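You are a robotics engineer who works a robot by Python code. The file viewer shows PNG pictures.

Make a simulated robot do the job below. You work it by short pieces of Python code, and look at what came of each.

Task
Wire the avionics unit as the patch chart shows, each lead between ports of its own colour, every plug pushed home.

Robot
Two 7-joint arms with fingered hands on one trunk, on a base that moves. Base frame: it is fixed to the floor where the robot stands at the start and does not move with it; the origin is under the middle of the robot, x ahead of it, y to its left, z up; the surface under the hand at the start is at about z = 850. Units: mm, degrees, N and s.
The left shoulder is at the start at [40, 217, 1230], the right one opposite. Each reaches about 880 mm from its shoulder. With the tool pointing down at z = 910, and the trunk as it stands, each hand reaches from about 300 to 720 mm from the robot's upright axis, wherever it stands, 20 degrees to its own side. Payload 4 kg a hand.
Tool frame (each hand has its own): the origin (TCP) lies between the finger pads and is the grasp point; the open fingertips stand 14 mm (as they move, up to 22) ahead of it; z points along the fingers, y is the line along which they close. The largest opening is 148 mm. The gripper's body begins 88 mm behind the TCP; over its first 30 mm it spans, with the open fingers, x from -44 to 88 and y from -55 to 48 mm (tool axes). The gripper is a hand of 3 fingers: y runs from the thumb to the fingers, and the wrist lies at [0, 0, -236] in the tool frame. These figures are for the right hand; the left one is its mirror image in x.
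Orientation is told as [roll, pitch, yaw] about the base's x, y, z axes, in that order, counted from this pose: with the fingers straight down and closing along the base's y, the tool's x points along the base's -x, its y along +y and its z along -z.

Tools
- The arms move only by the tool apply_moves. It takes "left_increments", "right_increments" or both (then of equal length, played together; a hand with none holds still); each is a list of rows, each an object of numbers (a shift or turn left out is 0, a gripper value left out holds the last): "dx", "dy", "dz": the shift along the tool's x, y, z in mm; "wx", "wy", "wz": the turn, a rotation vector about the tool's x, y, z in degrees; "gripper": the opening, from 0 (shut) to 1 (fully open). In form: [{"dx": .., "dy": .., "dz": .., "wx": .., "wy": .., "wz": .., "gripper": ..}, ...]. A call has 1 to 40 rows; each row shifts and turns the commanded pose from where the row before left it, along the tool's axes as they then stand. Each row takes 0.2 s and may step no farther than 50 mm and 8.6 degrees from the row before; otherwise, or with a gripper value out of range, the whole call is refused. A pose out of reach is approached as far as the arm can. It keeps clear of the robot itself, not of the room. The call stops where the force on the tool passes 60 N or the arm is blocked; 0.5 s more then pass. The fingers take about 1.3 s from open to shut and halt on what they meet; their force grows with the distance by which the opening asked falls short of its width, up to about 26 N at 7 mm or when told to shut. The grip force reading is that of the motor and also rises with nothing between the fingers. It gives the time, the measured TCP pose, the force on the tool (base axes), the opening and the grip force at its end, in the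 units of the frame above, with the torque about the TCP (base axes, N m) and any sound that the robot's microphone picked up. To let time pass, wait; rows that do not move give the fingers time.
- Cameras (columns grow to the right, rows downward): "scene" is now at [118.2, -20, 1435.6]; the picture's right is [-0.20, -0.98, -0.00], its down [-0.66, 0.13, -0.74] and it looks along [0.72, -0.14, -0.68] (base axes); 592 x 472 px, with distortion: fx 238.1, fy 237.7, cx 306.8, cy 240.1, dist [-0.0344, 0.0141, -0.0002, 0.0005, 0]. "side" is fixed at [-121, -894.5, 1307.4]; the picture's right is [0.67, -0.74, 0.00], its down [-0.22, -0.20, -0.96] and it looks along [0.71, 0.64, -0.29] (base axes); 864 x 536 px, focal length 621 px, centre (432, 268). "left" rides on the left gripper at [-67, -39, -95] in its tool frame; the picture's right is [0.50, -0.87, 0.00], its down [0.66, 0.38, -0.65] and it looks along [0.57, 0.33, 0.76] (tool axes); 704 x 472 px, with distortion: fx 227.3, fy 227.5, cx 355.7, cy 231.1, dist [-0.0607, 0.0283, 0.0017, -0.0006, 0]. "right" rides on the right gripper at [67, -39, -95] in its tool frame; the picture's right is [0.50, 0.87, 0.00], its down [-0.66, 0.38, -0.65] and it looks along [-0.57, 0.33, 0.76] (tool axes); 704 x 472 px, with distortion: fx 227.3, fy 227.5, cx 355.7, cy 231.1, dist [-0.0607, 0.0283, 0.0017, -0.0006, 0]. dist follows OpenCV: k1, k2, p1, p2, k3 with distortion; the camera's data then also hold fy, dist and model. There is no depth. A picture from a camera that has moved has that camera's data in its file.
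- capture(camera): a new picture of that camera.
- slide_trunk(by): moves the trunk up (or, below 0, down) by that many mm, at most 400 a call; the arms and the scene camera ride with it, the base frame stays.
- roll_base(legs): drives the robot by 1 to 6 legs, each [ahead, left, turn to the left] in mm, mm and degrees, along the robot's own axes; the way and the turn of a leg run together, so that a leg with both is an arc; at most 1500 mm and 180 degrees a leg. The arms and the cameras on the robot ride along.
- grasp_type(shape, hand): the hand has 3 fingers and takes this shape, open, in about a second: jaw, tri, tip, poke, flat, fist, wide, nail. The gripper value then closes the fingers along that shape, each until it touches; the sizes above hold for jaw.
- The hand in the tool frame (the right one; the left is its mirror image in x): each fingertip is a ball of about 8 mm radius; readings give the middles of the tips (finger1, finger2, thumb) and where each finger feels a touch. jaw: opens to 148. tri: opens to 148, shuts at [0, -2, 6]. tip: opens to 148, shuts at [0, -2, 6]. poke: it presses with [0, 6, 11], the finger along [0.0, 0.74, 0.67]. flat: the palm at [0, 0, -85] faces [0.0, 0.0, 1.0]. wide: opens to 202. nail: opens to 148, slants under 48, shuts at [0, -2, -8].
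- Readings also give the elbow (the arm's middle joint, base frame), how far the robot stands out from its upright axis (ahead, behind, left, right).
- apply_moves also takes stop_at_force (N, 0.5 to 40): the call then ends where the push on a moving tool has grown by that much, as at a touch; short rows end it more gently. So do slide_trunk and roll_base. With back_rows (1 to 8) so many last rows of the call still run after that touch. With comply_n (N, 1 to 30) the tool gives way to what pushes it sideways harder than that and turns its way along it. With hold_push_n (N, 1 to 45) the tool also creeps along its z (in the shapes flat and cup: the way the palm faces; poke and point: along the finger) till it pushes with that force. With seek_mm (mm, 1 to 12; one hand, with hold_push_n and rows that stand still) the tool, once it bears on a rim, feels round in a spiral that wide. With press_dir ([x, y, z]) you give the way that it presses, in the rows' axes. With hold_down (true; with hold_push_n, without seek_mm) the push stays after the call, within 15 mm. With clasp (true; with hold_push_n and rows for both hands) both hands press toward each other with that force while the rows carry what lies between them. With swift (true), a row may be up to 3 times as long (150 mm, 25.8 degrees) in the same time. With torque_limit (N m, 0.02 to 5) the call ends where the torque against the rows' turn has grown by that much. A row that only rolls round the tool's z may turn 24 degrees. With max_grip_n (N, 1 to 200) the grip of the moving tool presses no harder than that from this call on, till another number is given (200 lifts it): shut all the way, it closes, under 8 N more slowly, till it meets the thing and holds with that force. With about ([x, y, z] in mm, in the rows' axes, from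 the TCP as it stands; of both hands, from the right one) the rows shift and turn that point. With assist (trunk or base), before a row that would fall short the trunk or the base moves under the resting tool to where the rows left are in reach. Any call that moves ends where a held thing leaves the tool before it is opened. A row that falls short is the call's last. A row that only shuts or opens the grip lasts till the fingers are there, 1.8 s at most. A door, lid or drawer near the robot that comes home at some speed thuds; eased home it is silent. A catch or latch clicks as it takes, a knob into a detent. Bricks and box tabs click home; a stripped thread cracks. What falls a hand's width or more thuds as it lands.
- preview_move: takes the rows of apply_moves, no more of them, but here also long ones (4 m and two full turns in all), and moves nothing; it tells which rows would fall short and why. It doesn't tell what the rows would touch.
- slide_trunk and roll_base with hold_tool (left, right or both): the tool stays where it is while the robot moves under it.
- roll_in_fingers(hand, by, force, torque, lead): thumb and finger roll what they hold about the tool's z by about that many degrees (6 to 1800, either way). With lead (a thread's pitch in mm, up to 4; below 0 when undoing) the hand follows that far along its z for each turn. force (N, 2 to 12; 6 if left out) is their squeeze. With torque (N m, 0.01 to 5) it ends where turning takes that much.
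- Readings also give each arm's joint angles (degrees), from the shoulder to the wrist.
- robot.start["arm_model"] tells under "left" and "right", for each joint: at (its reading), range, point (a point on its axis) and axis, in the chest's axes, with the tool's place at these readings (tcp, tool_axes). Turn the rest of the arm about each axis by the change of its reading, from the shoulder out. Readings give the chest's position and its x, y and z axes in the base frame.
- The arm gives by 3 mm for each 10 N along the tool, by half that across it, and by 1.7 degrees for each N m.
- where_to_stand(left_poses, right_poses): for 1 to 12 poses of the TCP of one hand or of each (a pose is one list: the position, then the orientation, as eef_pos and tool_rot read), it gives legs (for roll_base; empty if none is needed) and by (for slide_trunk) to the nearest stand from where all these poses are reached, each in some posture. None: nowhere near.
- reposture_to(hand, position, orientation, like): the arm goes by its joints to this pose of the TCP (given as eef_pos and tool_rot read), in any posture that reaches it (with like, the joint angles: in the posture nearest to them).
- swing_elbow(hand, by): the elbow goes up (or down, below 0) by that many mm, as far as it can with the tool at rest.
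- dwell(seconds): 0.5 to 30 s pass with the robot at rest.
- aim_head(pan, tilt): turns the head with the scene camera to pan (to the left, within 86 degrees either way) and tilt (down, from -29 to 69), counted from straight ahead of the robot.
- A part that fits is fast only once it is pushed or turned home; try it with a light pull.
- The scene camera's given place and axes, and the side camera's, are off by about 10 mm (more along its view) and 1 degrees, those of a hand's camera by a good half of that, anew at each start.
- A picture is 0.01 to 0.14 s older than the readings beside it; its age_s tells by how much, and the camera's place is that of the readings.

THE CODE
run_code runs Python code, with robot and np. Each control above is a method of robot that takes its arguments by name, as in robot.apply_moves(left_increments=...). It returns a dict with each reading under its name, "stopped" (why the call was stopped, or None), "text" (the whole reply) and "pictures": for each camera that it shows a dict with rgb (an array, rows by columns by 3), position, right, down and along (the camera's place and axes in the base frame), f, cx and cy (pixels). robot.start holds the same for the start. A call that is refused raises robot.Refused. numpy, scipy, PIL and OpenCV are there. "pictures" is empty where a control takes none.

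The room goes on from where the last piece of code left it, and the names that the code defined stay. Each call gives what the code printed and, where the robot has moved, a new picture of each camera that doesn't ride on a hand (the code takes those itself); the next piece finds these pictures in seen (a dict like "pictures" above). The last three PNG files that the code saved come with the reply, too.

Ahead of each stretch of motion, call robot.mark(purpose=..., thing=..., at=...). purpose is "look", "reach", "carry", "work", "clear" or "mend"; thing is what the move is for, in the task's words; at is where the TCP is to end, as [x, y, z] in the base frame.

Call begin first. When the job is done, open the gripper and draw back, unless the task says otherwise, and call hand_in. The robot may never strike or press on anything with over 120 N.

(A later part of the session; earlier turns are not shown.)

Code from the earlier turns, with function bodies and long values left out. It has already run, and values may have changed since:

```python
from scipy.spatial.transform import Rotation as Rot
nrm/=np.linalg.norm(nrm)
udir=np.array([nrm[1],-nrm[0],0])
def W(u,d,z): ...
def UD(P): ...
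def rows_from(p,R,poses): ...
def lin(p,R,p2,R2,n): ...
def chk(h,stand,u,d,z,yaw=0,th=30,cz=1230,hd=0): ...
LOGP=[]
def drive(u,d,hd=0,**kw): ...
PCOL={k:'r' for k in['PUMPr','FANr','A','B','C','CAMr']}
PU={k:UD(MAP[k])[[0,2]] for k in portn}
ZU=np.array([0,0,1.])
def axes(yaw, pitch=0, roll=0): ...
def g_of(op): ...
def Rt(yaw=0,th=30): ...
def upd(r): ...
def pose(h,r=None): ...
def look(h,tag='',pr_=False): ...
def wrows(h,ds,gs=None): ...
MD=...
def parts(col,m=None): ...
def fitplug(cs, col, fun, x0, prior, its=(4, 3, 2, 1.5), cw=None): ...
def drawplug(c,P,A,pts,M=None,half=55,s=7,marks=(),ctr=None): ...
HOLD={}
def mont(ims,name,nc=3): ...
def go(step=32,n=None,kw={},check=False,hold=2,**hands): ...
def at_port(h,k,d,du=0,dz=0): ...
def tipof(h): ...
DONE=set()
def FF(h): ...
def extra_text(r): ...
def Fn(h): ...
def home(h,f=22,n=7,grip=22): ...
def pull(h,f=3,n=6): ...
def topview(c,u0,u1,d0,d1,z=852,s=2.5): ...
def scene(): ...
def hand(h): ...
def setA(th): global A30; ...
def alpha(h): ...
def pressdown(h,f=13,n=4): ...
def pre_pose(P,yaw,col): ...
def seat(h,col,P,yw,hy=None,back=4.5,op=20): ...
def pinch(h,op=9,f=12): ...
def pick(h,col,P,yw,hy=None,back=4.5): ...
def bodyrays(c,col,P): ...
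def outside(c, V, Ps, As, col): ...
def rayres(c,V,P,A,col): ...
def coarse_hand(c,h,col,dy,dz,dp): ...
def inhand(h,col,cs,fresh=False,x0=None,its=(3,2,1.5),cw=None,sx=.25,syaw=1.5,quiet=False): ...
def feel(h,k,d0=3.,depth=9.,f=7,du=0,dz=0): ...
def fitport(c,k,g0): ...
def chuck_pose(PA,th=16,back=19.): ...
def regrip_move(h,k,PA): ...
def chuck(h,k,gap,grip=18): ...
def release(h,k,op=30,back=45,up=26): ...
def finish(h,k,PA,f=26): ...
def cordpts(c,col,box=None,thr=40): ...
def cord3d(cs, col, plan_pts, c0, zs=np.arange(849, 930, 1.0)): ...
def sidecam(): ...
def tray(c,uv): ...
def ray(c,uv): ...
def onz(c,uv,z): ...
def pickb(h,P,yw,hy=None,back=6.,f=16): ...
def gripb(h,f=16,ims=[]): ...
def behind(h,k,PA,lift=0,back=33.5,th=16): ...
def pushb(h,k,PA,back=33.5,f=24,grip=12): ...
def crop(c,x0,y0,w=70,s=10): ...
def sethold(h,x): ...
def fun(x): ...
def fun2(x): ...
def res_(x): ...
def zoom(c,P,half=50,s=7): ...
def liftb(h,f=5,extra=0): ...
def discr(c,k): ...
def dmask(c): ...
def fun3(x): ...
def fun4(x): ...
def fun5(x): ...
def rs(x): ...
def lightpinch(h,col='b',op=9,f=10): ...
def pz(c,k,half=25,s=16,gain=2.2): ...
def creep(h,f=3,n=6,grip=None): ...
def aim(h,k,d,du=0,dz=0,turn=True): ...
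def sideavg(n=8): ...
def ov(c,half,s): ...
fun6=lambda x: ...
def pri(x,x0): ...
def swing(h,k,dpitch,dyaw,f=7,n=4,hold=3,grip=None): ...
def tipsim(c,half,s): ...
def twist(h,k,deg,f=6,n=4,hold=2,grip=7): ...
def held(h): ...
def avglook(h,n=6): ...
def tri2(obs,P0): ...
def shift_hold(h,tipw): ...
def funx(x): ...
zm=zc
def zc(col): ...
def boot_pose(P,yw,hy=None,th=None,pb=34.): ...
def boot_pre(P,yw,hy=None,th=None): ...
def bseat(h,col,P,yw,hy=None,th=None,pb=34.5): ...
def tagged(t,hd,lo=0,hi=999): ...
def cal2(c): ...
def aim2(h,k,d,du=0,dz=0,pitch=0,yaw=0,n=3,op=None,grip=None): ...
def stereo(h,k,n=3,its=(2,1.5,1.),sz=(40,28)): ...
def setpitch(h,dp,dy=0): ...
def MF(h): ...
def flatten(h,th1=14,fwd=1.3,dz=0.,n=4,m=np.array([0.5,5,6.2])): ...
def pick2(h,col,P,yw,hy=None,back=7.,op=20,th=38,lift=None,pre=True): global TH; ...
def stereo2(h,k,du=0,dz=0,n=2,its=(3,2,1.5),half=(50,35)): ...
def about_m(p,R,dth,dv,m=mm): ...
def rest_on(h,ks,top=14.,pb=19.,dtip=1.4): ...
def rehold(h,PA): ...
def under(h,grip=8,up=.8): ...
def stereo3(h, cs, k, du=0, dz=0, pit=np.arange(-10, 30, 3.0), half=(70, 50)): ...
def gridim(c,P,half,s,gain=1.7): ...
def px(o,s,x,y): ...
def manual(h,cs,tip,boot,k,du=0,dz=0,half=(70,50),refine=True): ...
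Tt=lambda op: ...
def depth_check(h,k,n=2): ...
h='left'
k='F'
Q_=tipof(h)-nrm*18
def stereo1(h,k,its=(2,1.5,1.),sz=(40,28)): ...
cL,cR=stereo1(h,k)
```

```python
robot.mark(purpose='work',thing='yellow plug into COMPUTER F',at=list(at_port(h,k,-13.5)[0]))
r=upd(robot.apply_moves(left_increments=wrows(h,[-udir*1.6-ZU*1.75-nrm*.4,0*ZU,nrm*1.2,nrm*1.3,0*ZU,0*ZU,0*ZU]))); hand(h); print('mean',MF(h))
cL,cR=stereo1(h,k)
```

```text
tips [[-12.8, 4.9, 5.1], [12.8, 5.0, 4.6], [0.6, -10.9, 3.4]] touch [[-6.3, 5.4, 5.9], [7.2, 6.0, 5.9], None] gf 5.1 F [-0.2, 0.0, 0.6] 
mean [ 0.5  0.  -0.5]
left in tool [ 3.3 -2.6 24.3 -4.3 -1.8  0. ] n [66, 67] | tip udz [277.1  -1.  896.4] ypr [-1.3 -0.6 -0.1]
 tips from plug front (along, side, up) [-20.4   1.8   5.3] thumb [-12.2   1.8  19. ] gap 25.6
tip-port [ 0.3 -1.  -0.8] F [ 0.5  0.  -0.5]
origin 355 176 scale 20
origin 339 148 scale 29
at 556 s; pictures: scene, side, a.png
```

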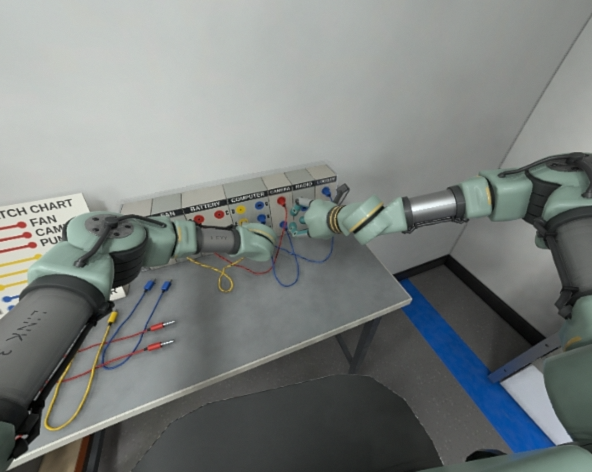

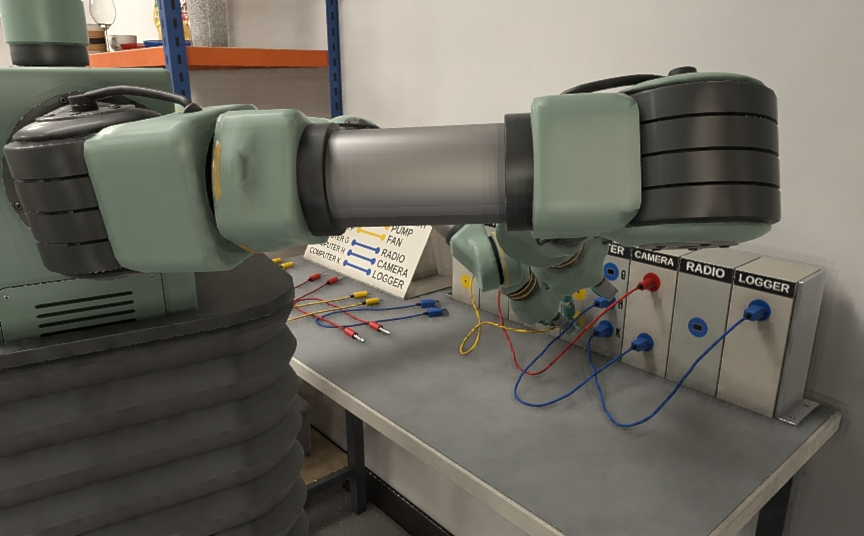

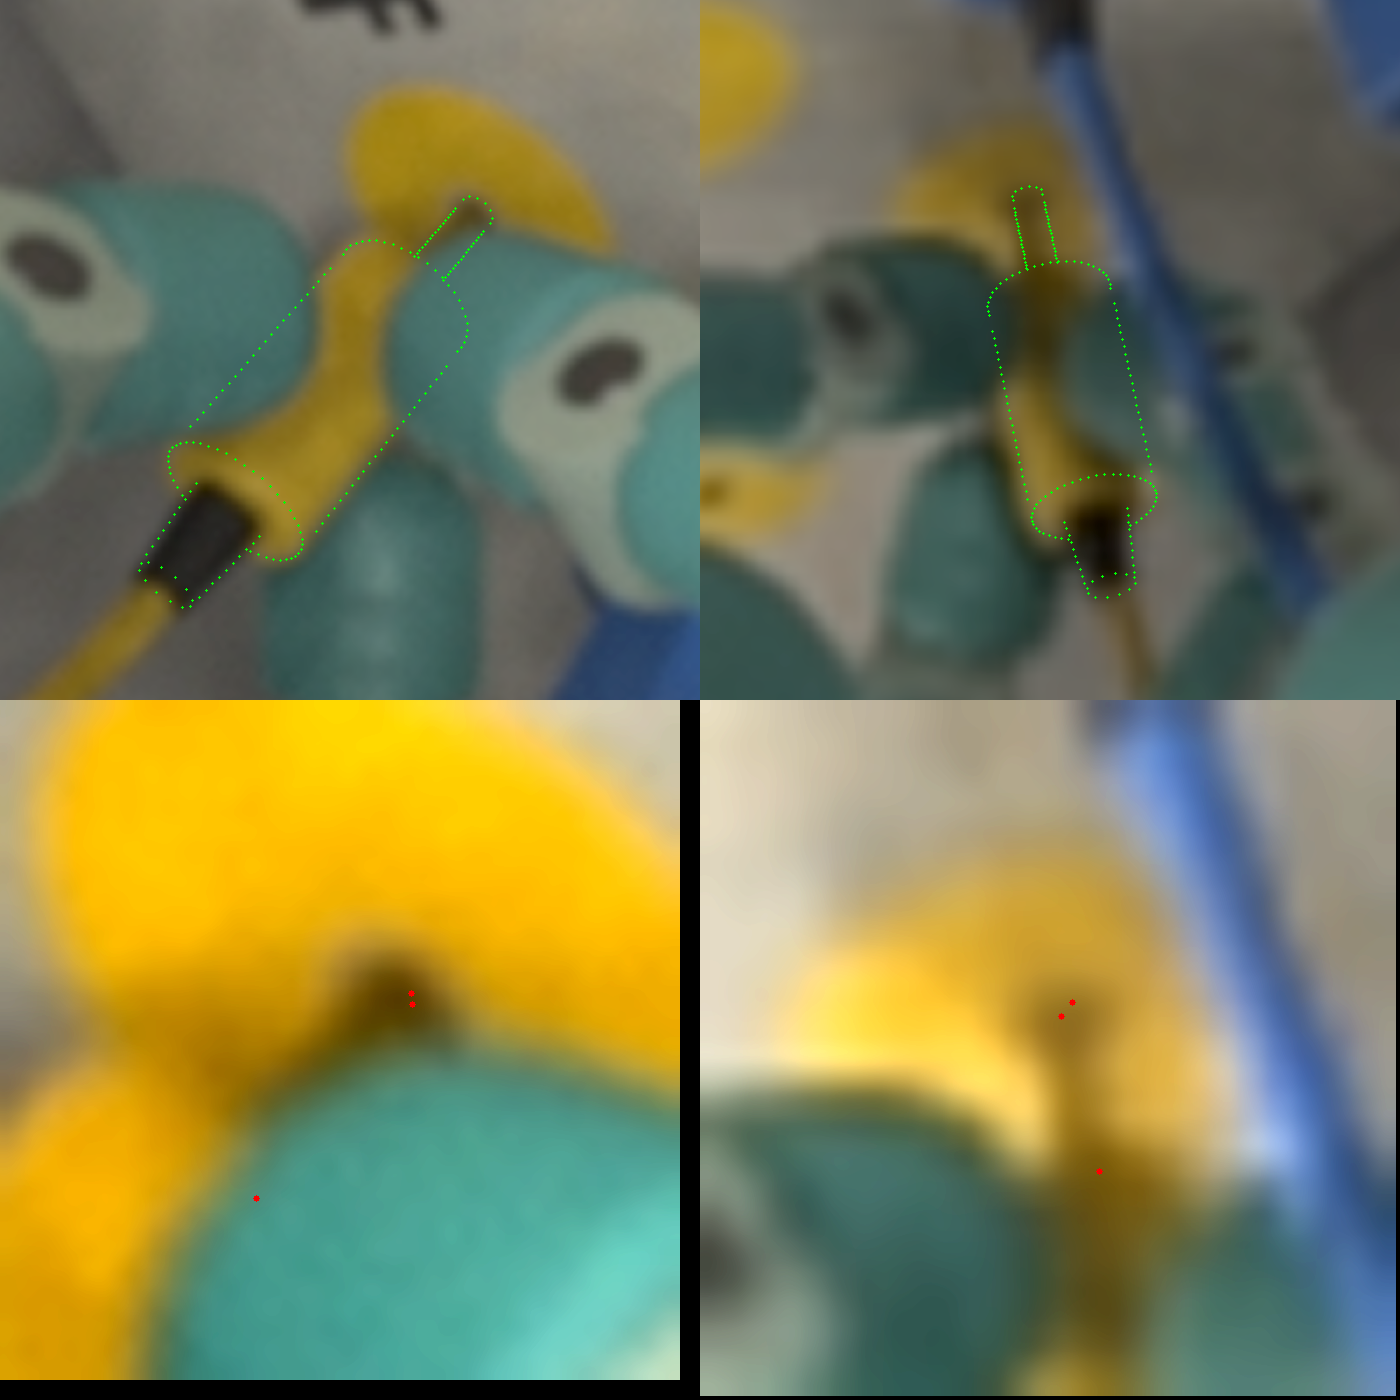

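```python
def push_in(h,k,dist,grip=None,op=None,side=None):
    H0=dict(HOLD[h]); n=max(2,int(np.ceil(dist/1.7))); kw=dict(max_grip_n=grip) if grip else {}; side=0*ZU if side is None else side
    r=upd(robot.apply_moves(**{h+'_increments':wrows(h,[nrm*dist/n+side]+[nrm*dist/n]*(n-1)+[0*ZU]*3,[None if op is None else g_of(op)]+[None]*(n+2))},**kw)); hand(h)
    c=look(h,'push'); t0=UD(tipof(h))[1]; x,PA,im=fitport(c,k,MD[H0['col']]['pl']+t0+1); p,R=pose(h)
    m_=PA[1].T@(p+R@[0,5,6]-PA[0]); print('gap if no slip',round(MD[H0['col']]['pl']+t0,1),'F',MF(h),'pinch',m_); return x,PA,im,x[0]-(MD[H0['col']]['pl']+t0)
x,PA,im,slip=push_in(h,k,4.7,6.,2,ZU*.3); ims=[im]
if slip<1.8 and x[2]<6 and held(h):
    x,PA,im,slip=push_in(h,k,3.2); ims.append(im)
mont(ims,'a.png')
```

```text
tips [[-12.8, 4.9, 5.1], [12.0, 5.0, 5.0], [-0.1, -9.9, 2.7]] touch [[-7.5, 5.8, 5.4], [6.1, 5.9, 6.5], None] gf 6.0 F [-3.8, -0.1, 0.3] 
in port F gap,yaw,pitch,du,dz [ 9.5  3.6  7.5 -0.2  0. ] n 70
gap if no slip 9.0 F [-0.1  3.3  0.1] pinch [-18.    3.6   7.3]
at 560 s; pictures: scene, side, a.png
```

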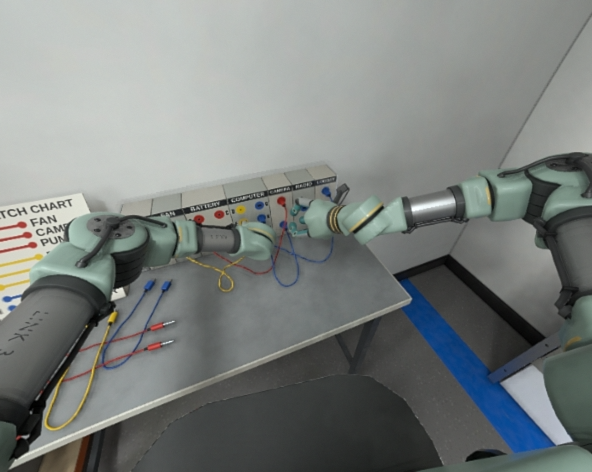

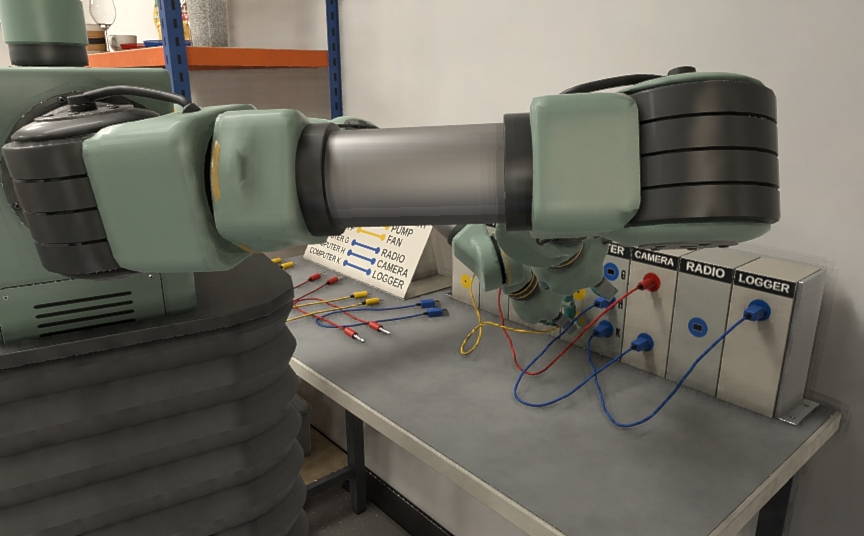

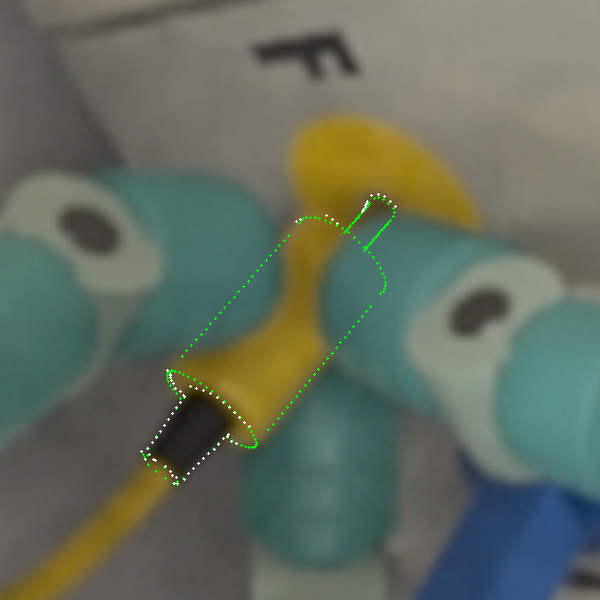

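```python
x,PA,im,slip=push_in(h,k,3.4); cR=look('right','x'); mont([im,zm(cR,W(PU[k][0],15,PU[k][1]),25,12,2.2)],'a.png')
```

```text
STOPPED: stopped in row 3 (left hand): the held thing left the tool; the commanded pose is now the measured one
 tips [[-13.5, 4.6, 5.7], [12.0, 5.0, 5.0], [-0.1, -9.9, 2.7]] touch [[-7.5, 4.9, 6.4], [5.9, 5.9, 6.2], None] gf 6.1 F [0.4, 0.3, 0.4] 
in port F gap,yaw,pitch,du,dz [ 9.3  2.9  9.7 -0.2 -0.1] n 68
gap if no slip 7.5 F [-0.3 -0.4  0.4] pinch [-16.5   3.4   7.9]
origin 327 141 scale 12
at 564 s; pictures: scene, side, a.png
```

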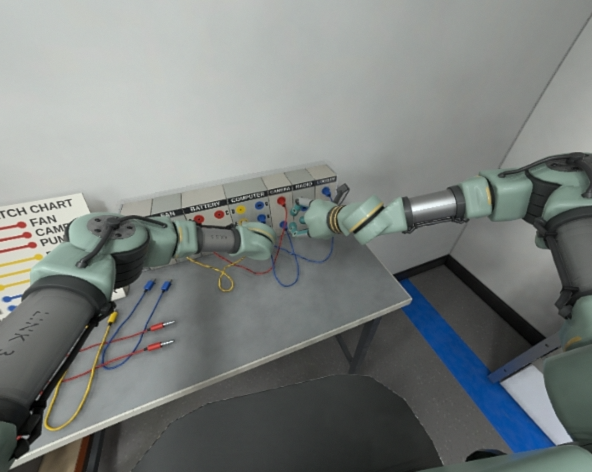

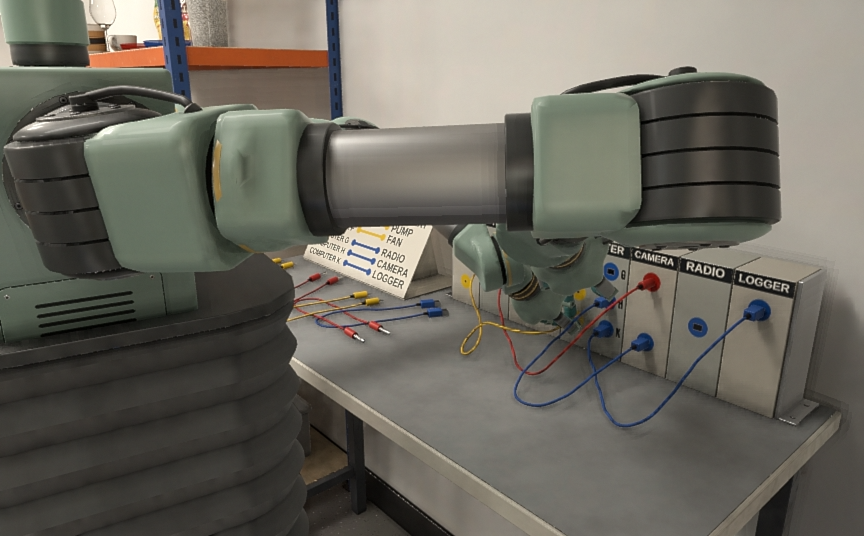

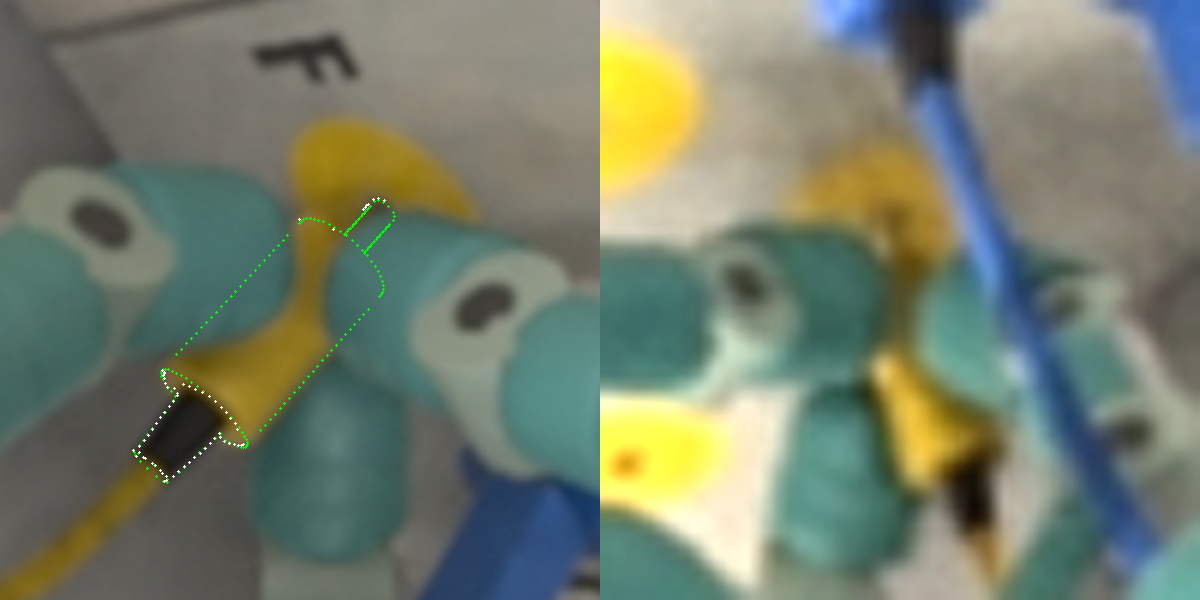

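```python
def fitport2(cs,k,x0,its=(2.5,1.5,1.2)):
    col=PCOL[k]; Pk=W(PU[k][0],0,PU[k][1]); pts=parts(col)
    def fun(x):
        A=axes(x[1],x[2]); q=[pts[0],(pts[1][0],0,max(1.,x[0]))+pts[1][3:],pts[2]]; return Pk+udir*x[3]+ZU*x[4]-A[:,0]*x[0],A,q
    x0=np.r_[x0[:3],0,0]
    x,M,f=fitplug(cs,col,fun,x0,lambda x:np.r_[(x[0]-x0[0])/4,x[1]/5,(x[2]-x0[2])/8,x[3:]/.25],its)
    print('in port',k,'gap,yaw,pitch,du,dz',x,'n',[len(m['idx']) for m in M],round(f.cost,1))
    return x,fun(x),[drawplug(c,*fun(x),None,half=hf,s=350//hf) for c,hf in zip(cs,(50,25))]
cL=cal2([c_ for c_ in LOGP if c_['tag']=='push'][-1]) if False else None
cL=look(h,'x')
for x0 in([9.3,0,4],[9.3,2,8],[9.,-2,1]): x,PA,ims=fitport2([cL,cR],k,x0)
x,PA,ims=fitport2([cL,cR],k,[9.3,1,6]); mont(ims,'a.png',2); p,R=pose(h); print(PA[1].T@(p+R@[0,5,6]-PA[0]))
```

```text
in port F gap,yaw,pitch,du,dz [ 9.7 -1.1  3.4 -0.1 -0.2] n [54, 71] 12.0
in port F gap,yaw,pitch,du,dz [ 9.2  3.7 10.8 -0.1 -0.2] n [67, 70] 13.6
in port F gap,yaw,pitch,du,dz [ 9.8 -1.2  3.3 -0.1 -0.2] n [54, 72] 12.5
in port F gap,yaw,pitch,du,dz [ 9.8 -1.2  3.3 -0.1 -0.2] n [52, 71] 11.6
[-17.    1.5   5.1]
at 567 s; pictures: a.png
```

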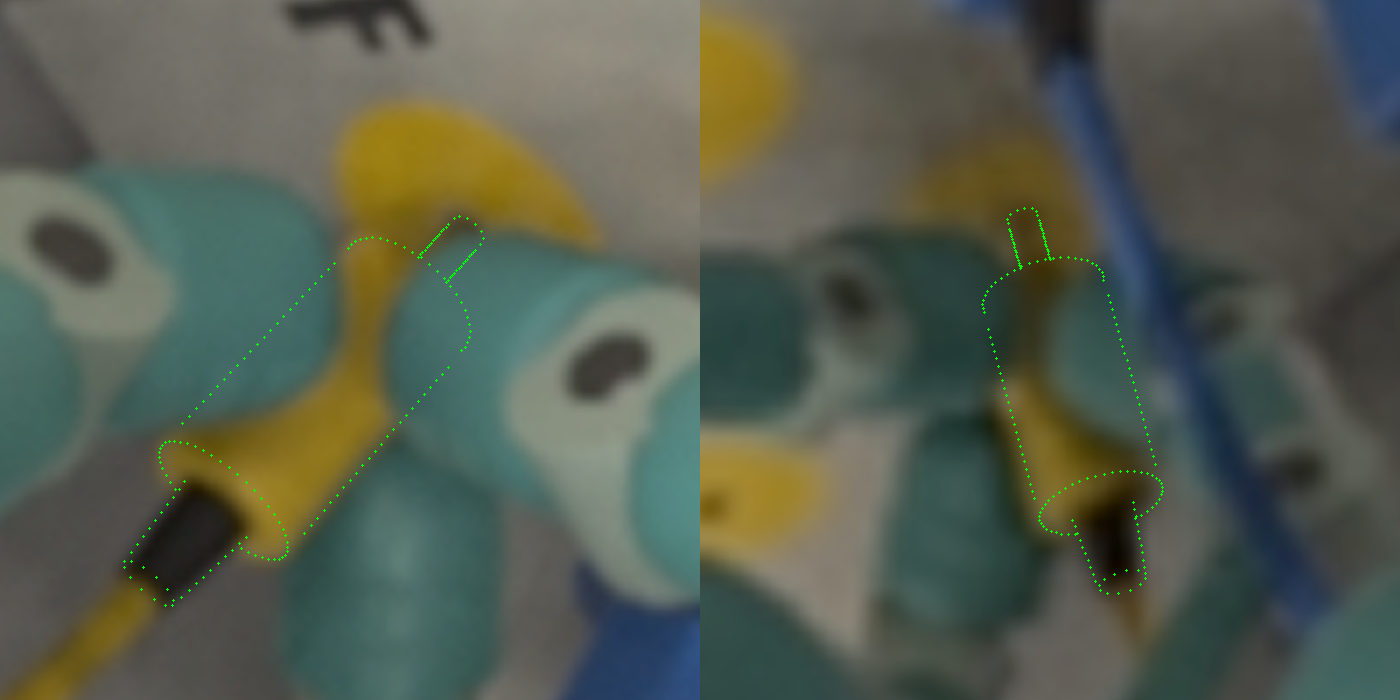

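```python
rehold(h,PA)
r=upd(robot.apply_moves(left_increments=wrows(h,[ZU*.8+nrm*.5,nrm*.7,nrm*1.5,nrm*1.7,nrm*1.2,0*ZU,0*ZU,0*ZU],[0.]+[None]*7),max_grip_n=10.5)); hand(h); print(MF(h))
cL=look(h,'push'); cR=look('right','x'); g_=13.5+UD(tipof(h))[1]; print('no-slip gap',g_)
for x0 in([9.5,-1,3],[g_,-1,2]): x,PA,ims=fitport2([cL,cR],k,x0)
mont(ims,'a.png',2); p,R=pose(h); print(PA[1].T@(p+R@[0,5,6]-PA[0]))
```

```text
STOPPED: stopped in row 4 (left hand): the held thing left the tool; the commanded pose is now the measured one
 tips [[-11.3, 1.5, 2.7], [11.3, 2.8, 3.7], [0.6, -6.5, 1.3]] touch [[-5.6, 3.4, 7.9], [5.4, 5.2, 9.1], None] gf 10.7 F [-0.6, -0.5, -0.5] 
[ 0.6  0.5 -0.5]
no-slip gap 10.018216805392742
in port F gap,yaw,pitch,du,dz [10.1 -0.9  3.4 -0.2 -0.2] n [81, 75] 13.9
in port F gap,yaw,pitch,du,dz [10.1 -0.9  3.4 -0.2 -0.2] n [80, 75] 13.5
[-16.8   1.3   5.8]
at 574 s; pictures: scene, side, a.png
```

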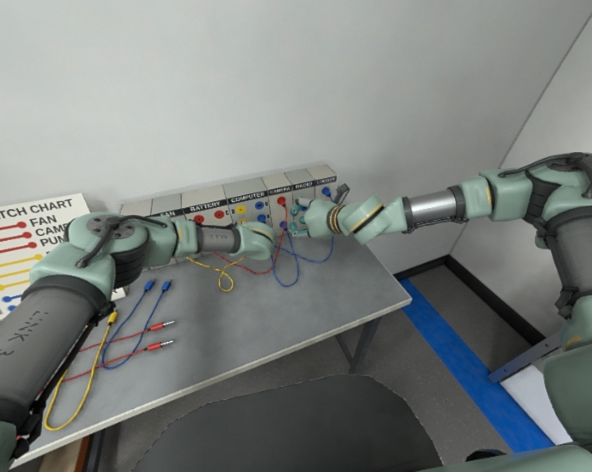

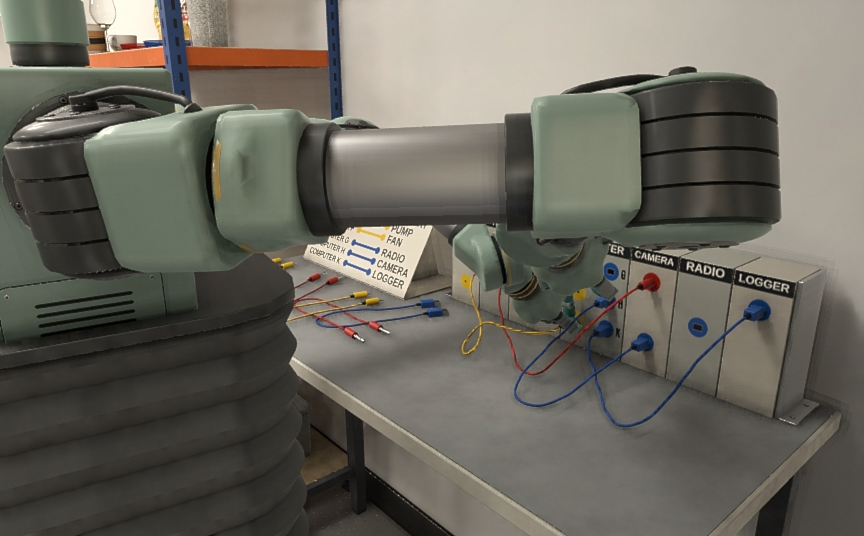

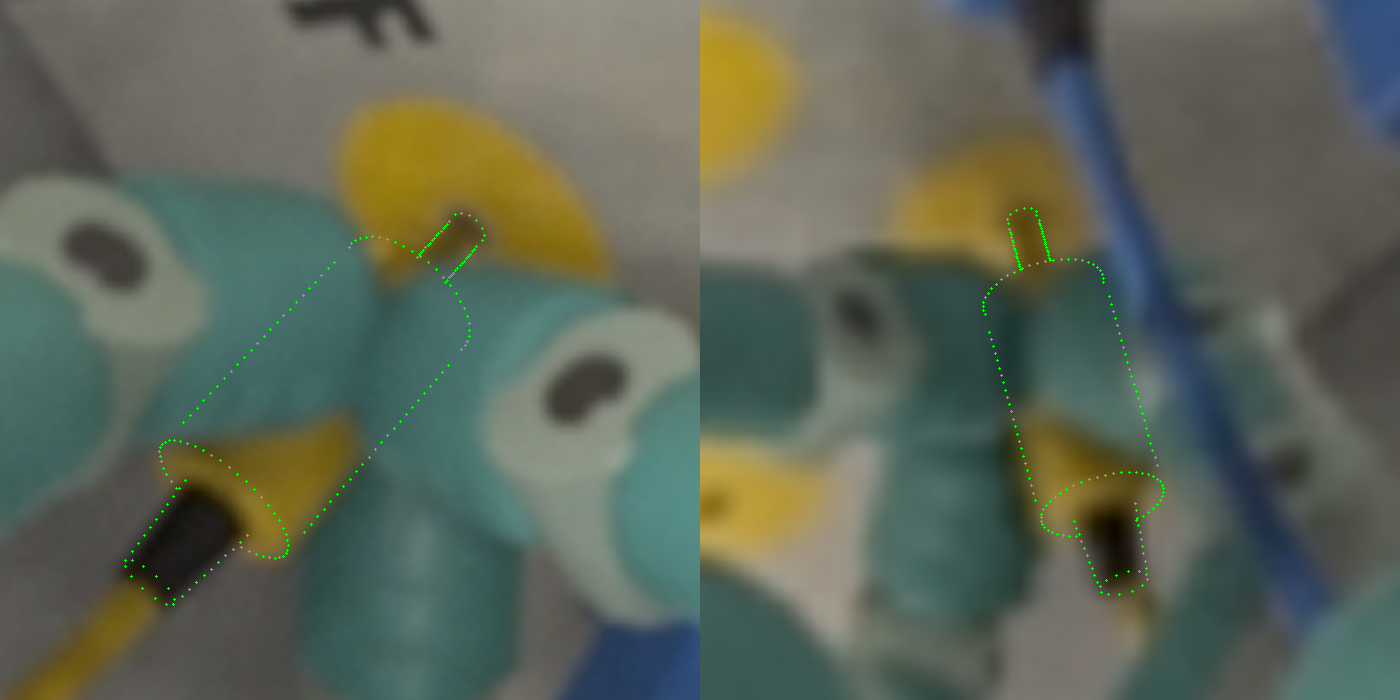

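```python
CC={'left':np.array([1.5,1.2,6.5]),'right':np.array([0,1.5,6.])}
def regrip2(h,k,PA,th=14,back=19.5,op=27):
    p0,R0=pose(h); R=Rt(0,th); p=PA[0]-PA[1][:,0]*back-R@CC[h]; n=max(3,int(np.ceil(np.degrees(Rot.from_matrix(R0.T@R).magnitude())/8)))
    ps=[(p0,R0,g_of(op))]+lin(p0,R0,p,R,n)+[(p,R)]*2
    r=upd(robot.apply_moves(**{h+'_increments':rows_from(p0,R0,ps)},max_grip_n=18)); print('regrip',extra_text(r),Fn(h),r.get(h+'_touch'))
    HOLD.pop(h,None); c=look(h,'regrip'); x,PA2,im=fitport(c,k,UD(PA[0])[1]); p,R=pose(h)
    print(' chuck centre from plug front',PA2[1].T@(p+R@CC[h]-PA2[0])); return x,PA2,im
x,PA2,im=regrip2(h,k,PA); cR=look('right','x'); mont([im,zm(cR,W(PU[k][0],15,PU[k][1]),25,12,2.2)],'a.png')
```

```text
regrip [] [ 0.3  0.6 -0.9] None
in port F gap,yaw,pitch,du,dz [ 8.9 -1.4 13.4 -0.6 -0.1] n 122
 chuck centre from plug front [-21.5  -0.7   5.3]
origin 327 141 scale 12
at 579 s; pictures: scene, side, a.png
```

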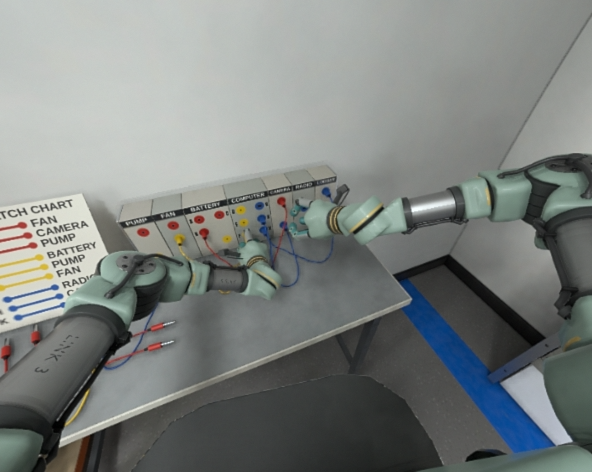

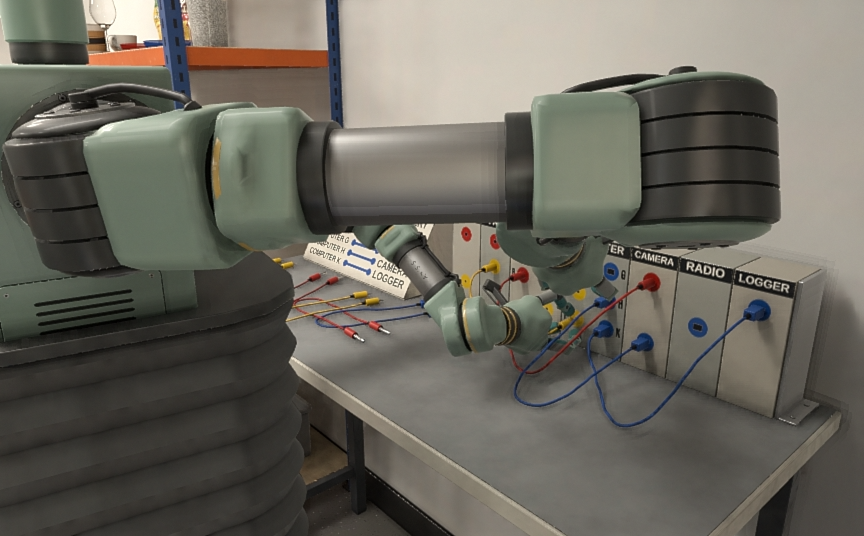

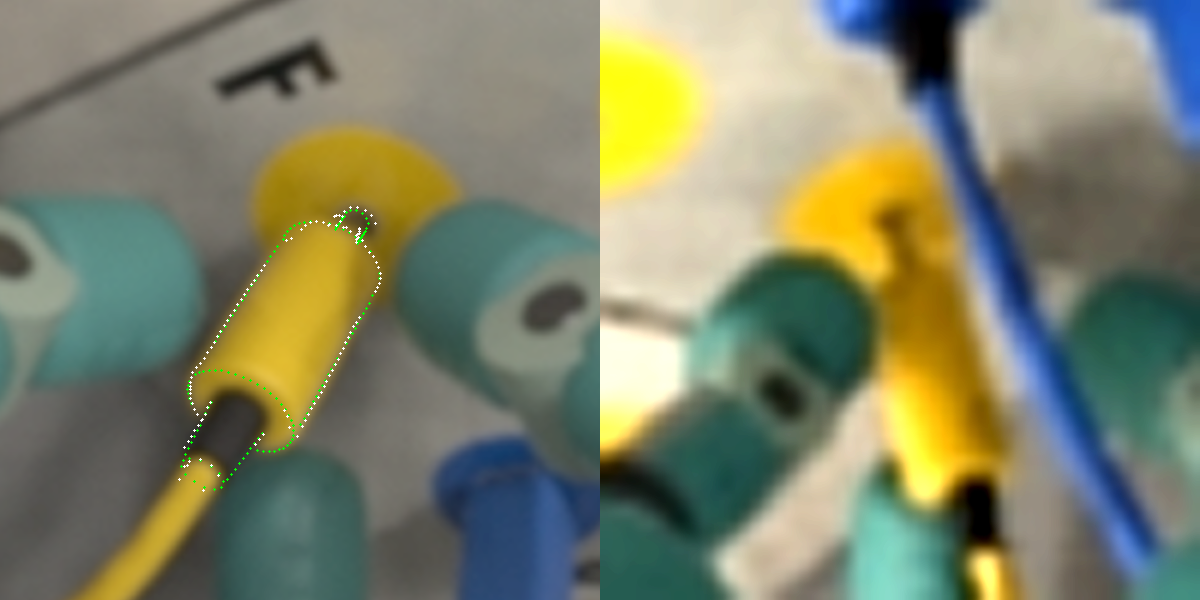

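```python
def chuck2(h,k,gap,PAh,th=14,back=19.5,grip=18):
    Pk=W(PU[k][0],0,PU[k][1]); PA0=(Pk-nrm*gap,axes(0)); R=Rt(0,th); p=PA0[0]-PA0[1][:,0]*back-R@CC[h]; p0,R0=pose(h)
    ph=PAh[0]-PAh[1][:,0]*back-R@CC[h]; pm=p+(ph-p)*.6+0*ZU; pm=pm+nrm*((p-pm)@nrm)
    r=upd(robot.apply_moves(**{h+'_increments':rows_from(p0,R0,[(pm,R),(pm,R,0.),(pm,R),((pm+p)/2,R),(p,R),(p,R),(p,R)])},max_grip_n=grip)); hand(h)
    HOLD[h]=dict(col=PCOL[k],P=R.T@(PA0[0]-p),A=R.T@PA0[1]); t=r.get(h+'_touch'); print('F',MF(h))
    return bool(t) and sum(x is not None for x in t)==3
def seatit(h,k,gap,PAh,f=25):
    if not chuck2(h,k,gap,PAh): print('chuck failed'); return False,[fitport(look(h,'x'),k,gap)[2]]
    sn=home(h,f,n=int(np.clip(6+gap/3.2,8,14)),grip=26)
    if not sn: sn=home(h,f+5,n=6,grip=26)
    if not sn or not pull(h,3,7):
        c=look(h,'nosnap'); return False,[fitport(c,k,4)[2]]
    return True,release(h,k)
ok,ims=seatit(h,k,9.6,PA2); print(ok); cR=look('right','x'); mont(ims+[zm(cR,W(PU[k][0],15,PU[k][1]),25,12,2.2)],'a.png')
```

```text
tips [[-11.6, 6.8, 6.4], [8.9, 5.4, 6.2], [1.2, -11.3, 5.5]] touch [[-7.3, 4.4, 4.1], [5.2, 4.7, 5.6], [-0.3, -6.8, 8.2]] gf 12.8 F [-1.3, 1.6, 0.6] 
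F [-0.7  1.   0.5]
home t 582.6 F [-4.5 23.6  5.3] tip d -19.4 ['heard: snap'] gf 26.3
pull F [ 1.3 -5.1  0.2] went back 4.6 []
in port F gap,yaw,pitch,du,dz [ 2.2 -1.4 -0.7 -0.2 -0.3] n 61
True
origin 327 141 scale 12
at 586 s; pictures: scene, side, a.png
```

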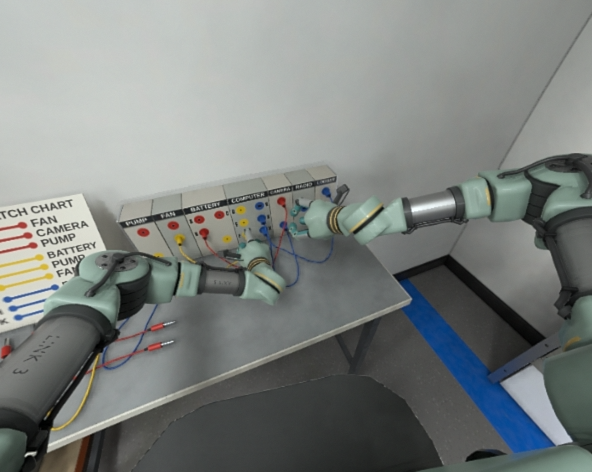

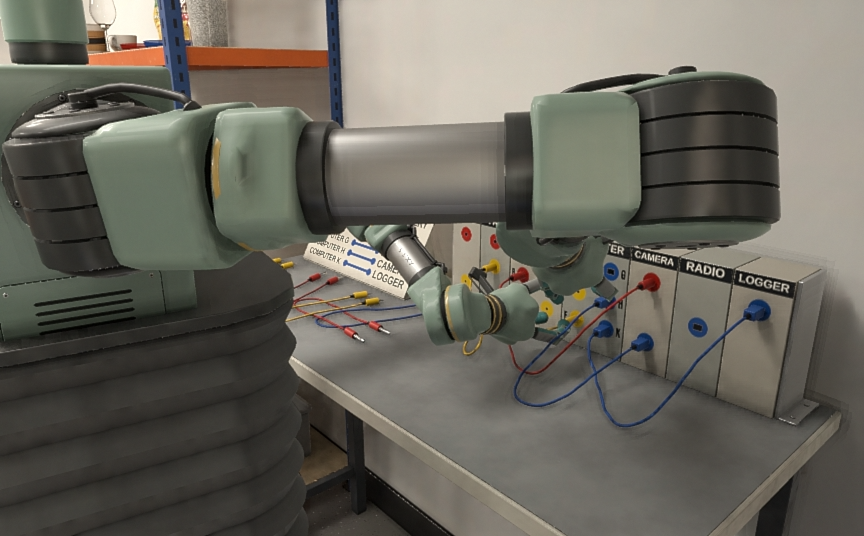

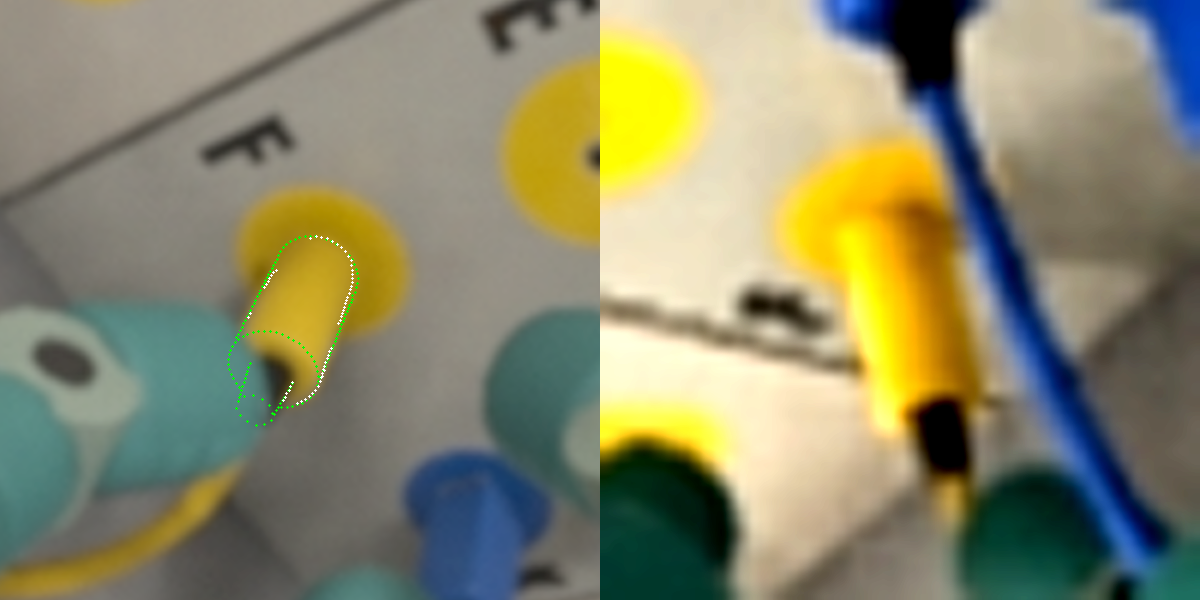

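```python
DONE|={'FANy','F'}
for stand,hd in [((40,735),12),((60,735),15),((0,730),5),((100,740),20)]:
    print(stand,hd,'R pick',chk('right',stand,-124,155,868,-10,38,hd=hd))
    print('      L pick',chk('left',stand,-174,150,868,-10,38,hd=hd),'\n      L wait',chk('left',stand,-290,205,935,-5,38,hd=hd))
for stand,hd in [((140,735),0),((120,735),-3)]:
    print(stand,hd,chk('left',stand,0,30,908,0,38,hd=hd),chk('left',stand,0,20,897,0,14,hd=hd)); print('   ',chk('right',stand,277,30,958,0,38,hd=hd),chk('right',stand,277,20,947,0,14,hd=hd))
print(UD([580,510,0]))
```

```text
(40, 735) 12 R pick (np.True_, array([  51.,   -6.,  -75.,   73.,   35., -118.,  -51.]), array([ 321., -148., 1012.]), np.float64(0.37), 17)
      L pick (np.True_, array([ 60.,  34., -87.,  99.,  31., -58., -98.]), array([ 312.,  397., 1071.]), np.float64(0.36), 45) 
      L wait (np.True_, array([  63.,   53.,  -83.,  114.,   40.,  -59., -101.]), array([ 252.,  494., 1125.]), np.float64(0.33), 30)
(60, 735) 15 R pick (np.True_, array([  52.,   -6.,  -74.,   71.,   35., -119.,  -50.]), array([ 323., -148., 1015.]), np.float64(0.35), 17)
      L pick (np.True_, array([  62.,   32.,  -89.,   96.,   32.,  -53., -102.]), array([ 322.,  388., 1079.]), np.float64(0.34), 48) 
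      L wait (np.True_, array([  66.,   52.,  -86.,  110.,   41.,  -54., -105.]), array([ 265.,  485., 1131.]), np.float64(0.31), 34)
(0, 730) 5 R pick (np.True_, array([  50.,   -7.,  -77.,   76.,   34., -116.,  -55.]), array([ 316., -144., 1008.]), np.float64(0.39), 16)
      L pick (np.True_, array([ 55.,  38., -82., 106.,  30., -68., -91.]), array([ 289.,  417., 1057.]), np.float64(0.37), 38) 
      L wait (np.True_, array([ 57.,  58., -79., 123.,  37., -70., -91.]), array([ 221.,  512., 1116.]), np.float64(0.32), 21)
(100, 740) 20 R pick (np.True_, array([  54.,   -7.,  -74.,   64.,   37., -117.,  -48.]), array([ 331., -141., 1029.]), np.float64(0.31), 16)
      L pick (np.True_, array([  67.,   29.,  -94.,   88.,   35.,  -42., -108.]), array([ 341.,  371., 1098.]), np.float64(0.3), 52) 
      L wait (np.True_, array([  72.,   48.,  -93.,  101.,   45.,  -43., -114.]), array([ 291.,  467., 1149.]), np.float64(0.27), 43)
(140, 735) 0 (np.True_, array([ 63.,  26., -79.,  84.,  38., -72., -89.]), array([ 342.,  354., 1084.]), np.float64(0.39), 49) (np.True_, array([ 51.,  25., -77.,  80.,  -7., -62., -70.]), array([ 308.,  344., 1021.]), np.float64(0.34), 48)
    (np.True_, array([ 68.,  28., -78.,  88.,  45., -78., -89.]), array([ 350., -359., 1110.]), np.float64(0.39), 51) (np.True_, array([ 55.,  27., -77.,  87.,   2., -67., -74.]), array([ 318., -356., 1045.]), np.float64(0.37), 50)
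(120, 735) -3 (np.True_, array([ 62.,  28., -78.,  86.,  38., -76., -86.]), array([ 336.,  362., 1080.]), np.float64(0.39), 51) (np.True_, array([ 50.,  26., -77.,  82.,  -6., -66., -69.]), array([ 303.,  352., 1019.]), np.float64(0.36), 49)
    (np.True_, array([ 69.,  26., -79.,  86.,  45., -74., -93.]), array([ 355., -350., 1114.]), np.float64(0.38), 49) (np.True_, array([ 56.,  26., -78.,  85.,   1., -63., -76.]), array([ 323., -348., 1048.]), np.float64(0.36), 49)
[-608.   330.7    0. ]
at 586 s; pictures: none, as the robot has not moved
```

```python
robot.mark(purpose='reach',thing='yellow lead for COMPUTER E and PUMP',at=list(W(-180,175,895)))
r=go(step=36,hold=0,check=True,left=dict(wp=[(W(272,100,965),Rt(-8,22)),(W(225,150,1000),Rt(-28,36))],op=20),right=dict(wp=[(W(425,185,1020),Rt(-8,36))],op=20))
print([l for l in r['text'].split('\n') if l.startswith('stands')])
drive(45,742,12); print(UD(pose('left')[0]),UD(pose('right')[0]))
cL=look('left','top',True); cR=look('right','top',True); s_=scene()
mont([topview(s_,-560,100,0,420,z=853,s=2.2)],'a.png',1); mont([topview(cL,-330,60,20,410,z=853,s=1.9),topview(cR,-330,60,20,410,z=853,s=1.9)],'b.png',2)
```

```text
['stands out: [622.0, 276.0, 456.0, 463.0]']
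base [ 40.2 741.4   0. ] 11.385981554025044
[-158.1  171.9 1000. ] [  37.4  131.4 1022.3]
left ports ['PUMPr', 'PUMPy'] vis-read [-0.1 -0.2 -0. ] maxres 0.10241673267444185
right ports ['PUMPr', 'FANr', 'PUMPy'] vis-read [ 2.  -0.5 -0.9] maxres 0.08460593757405377
at 592 s; pictures: scene, side, a.png, b.png
```

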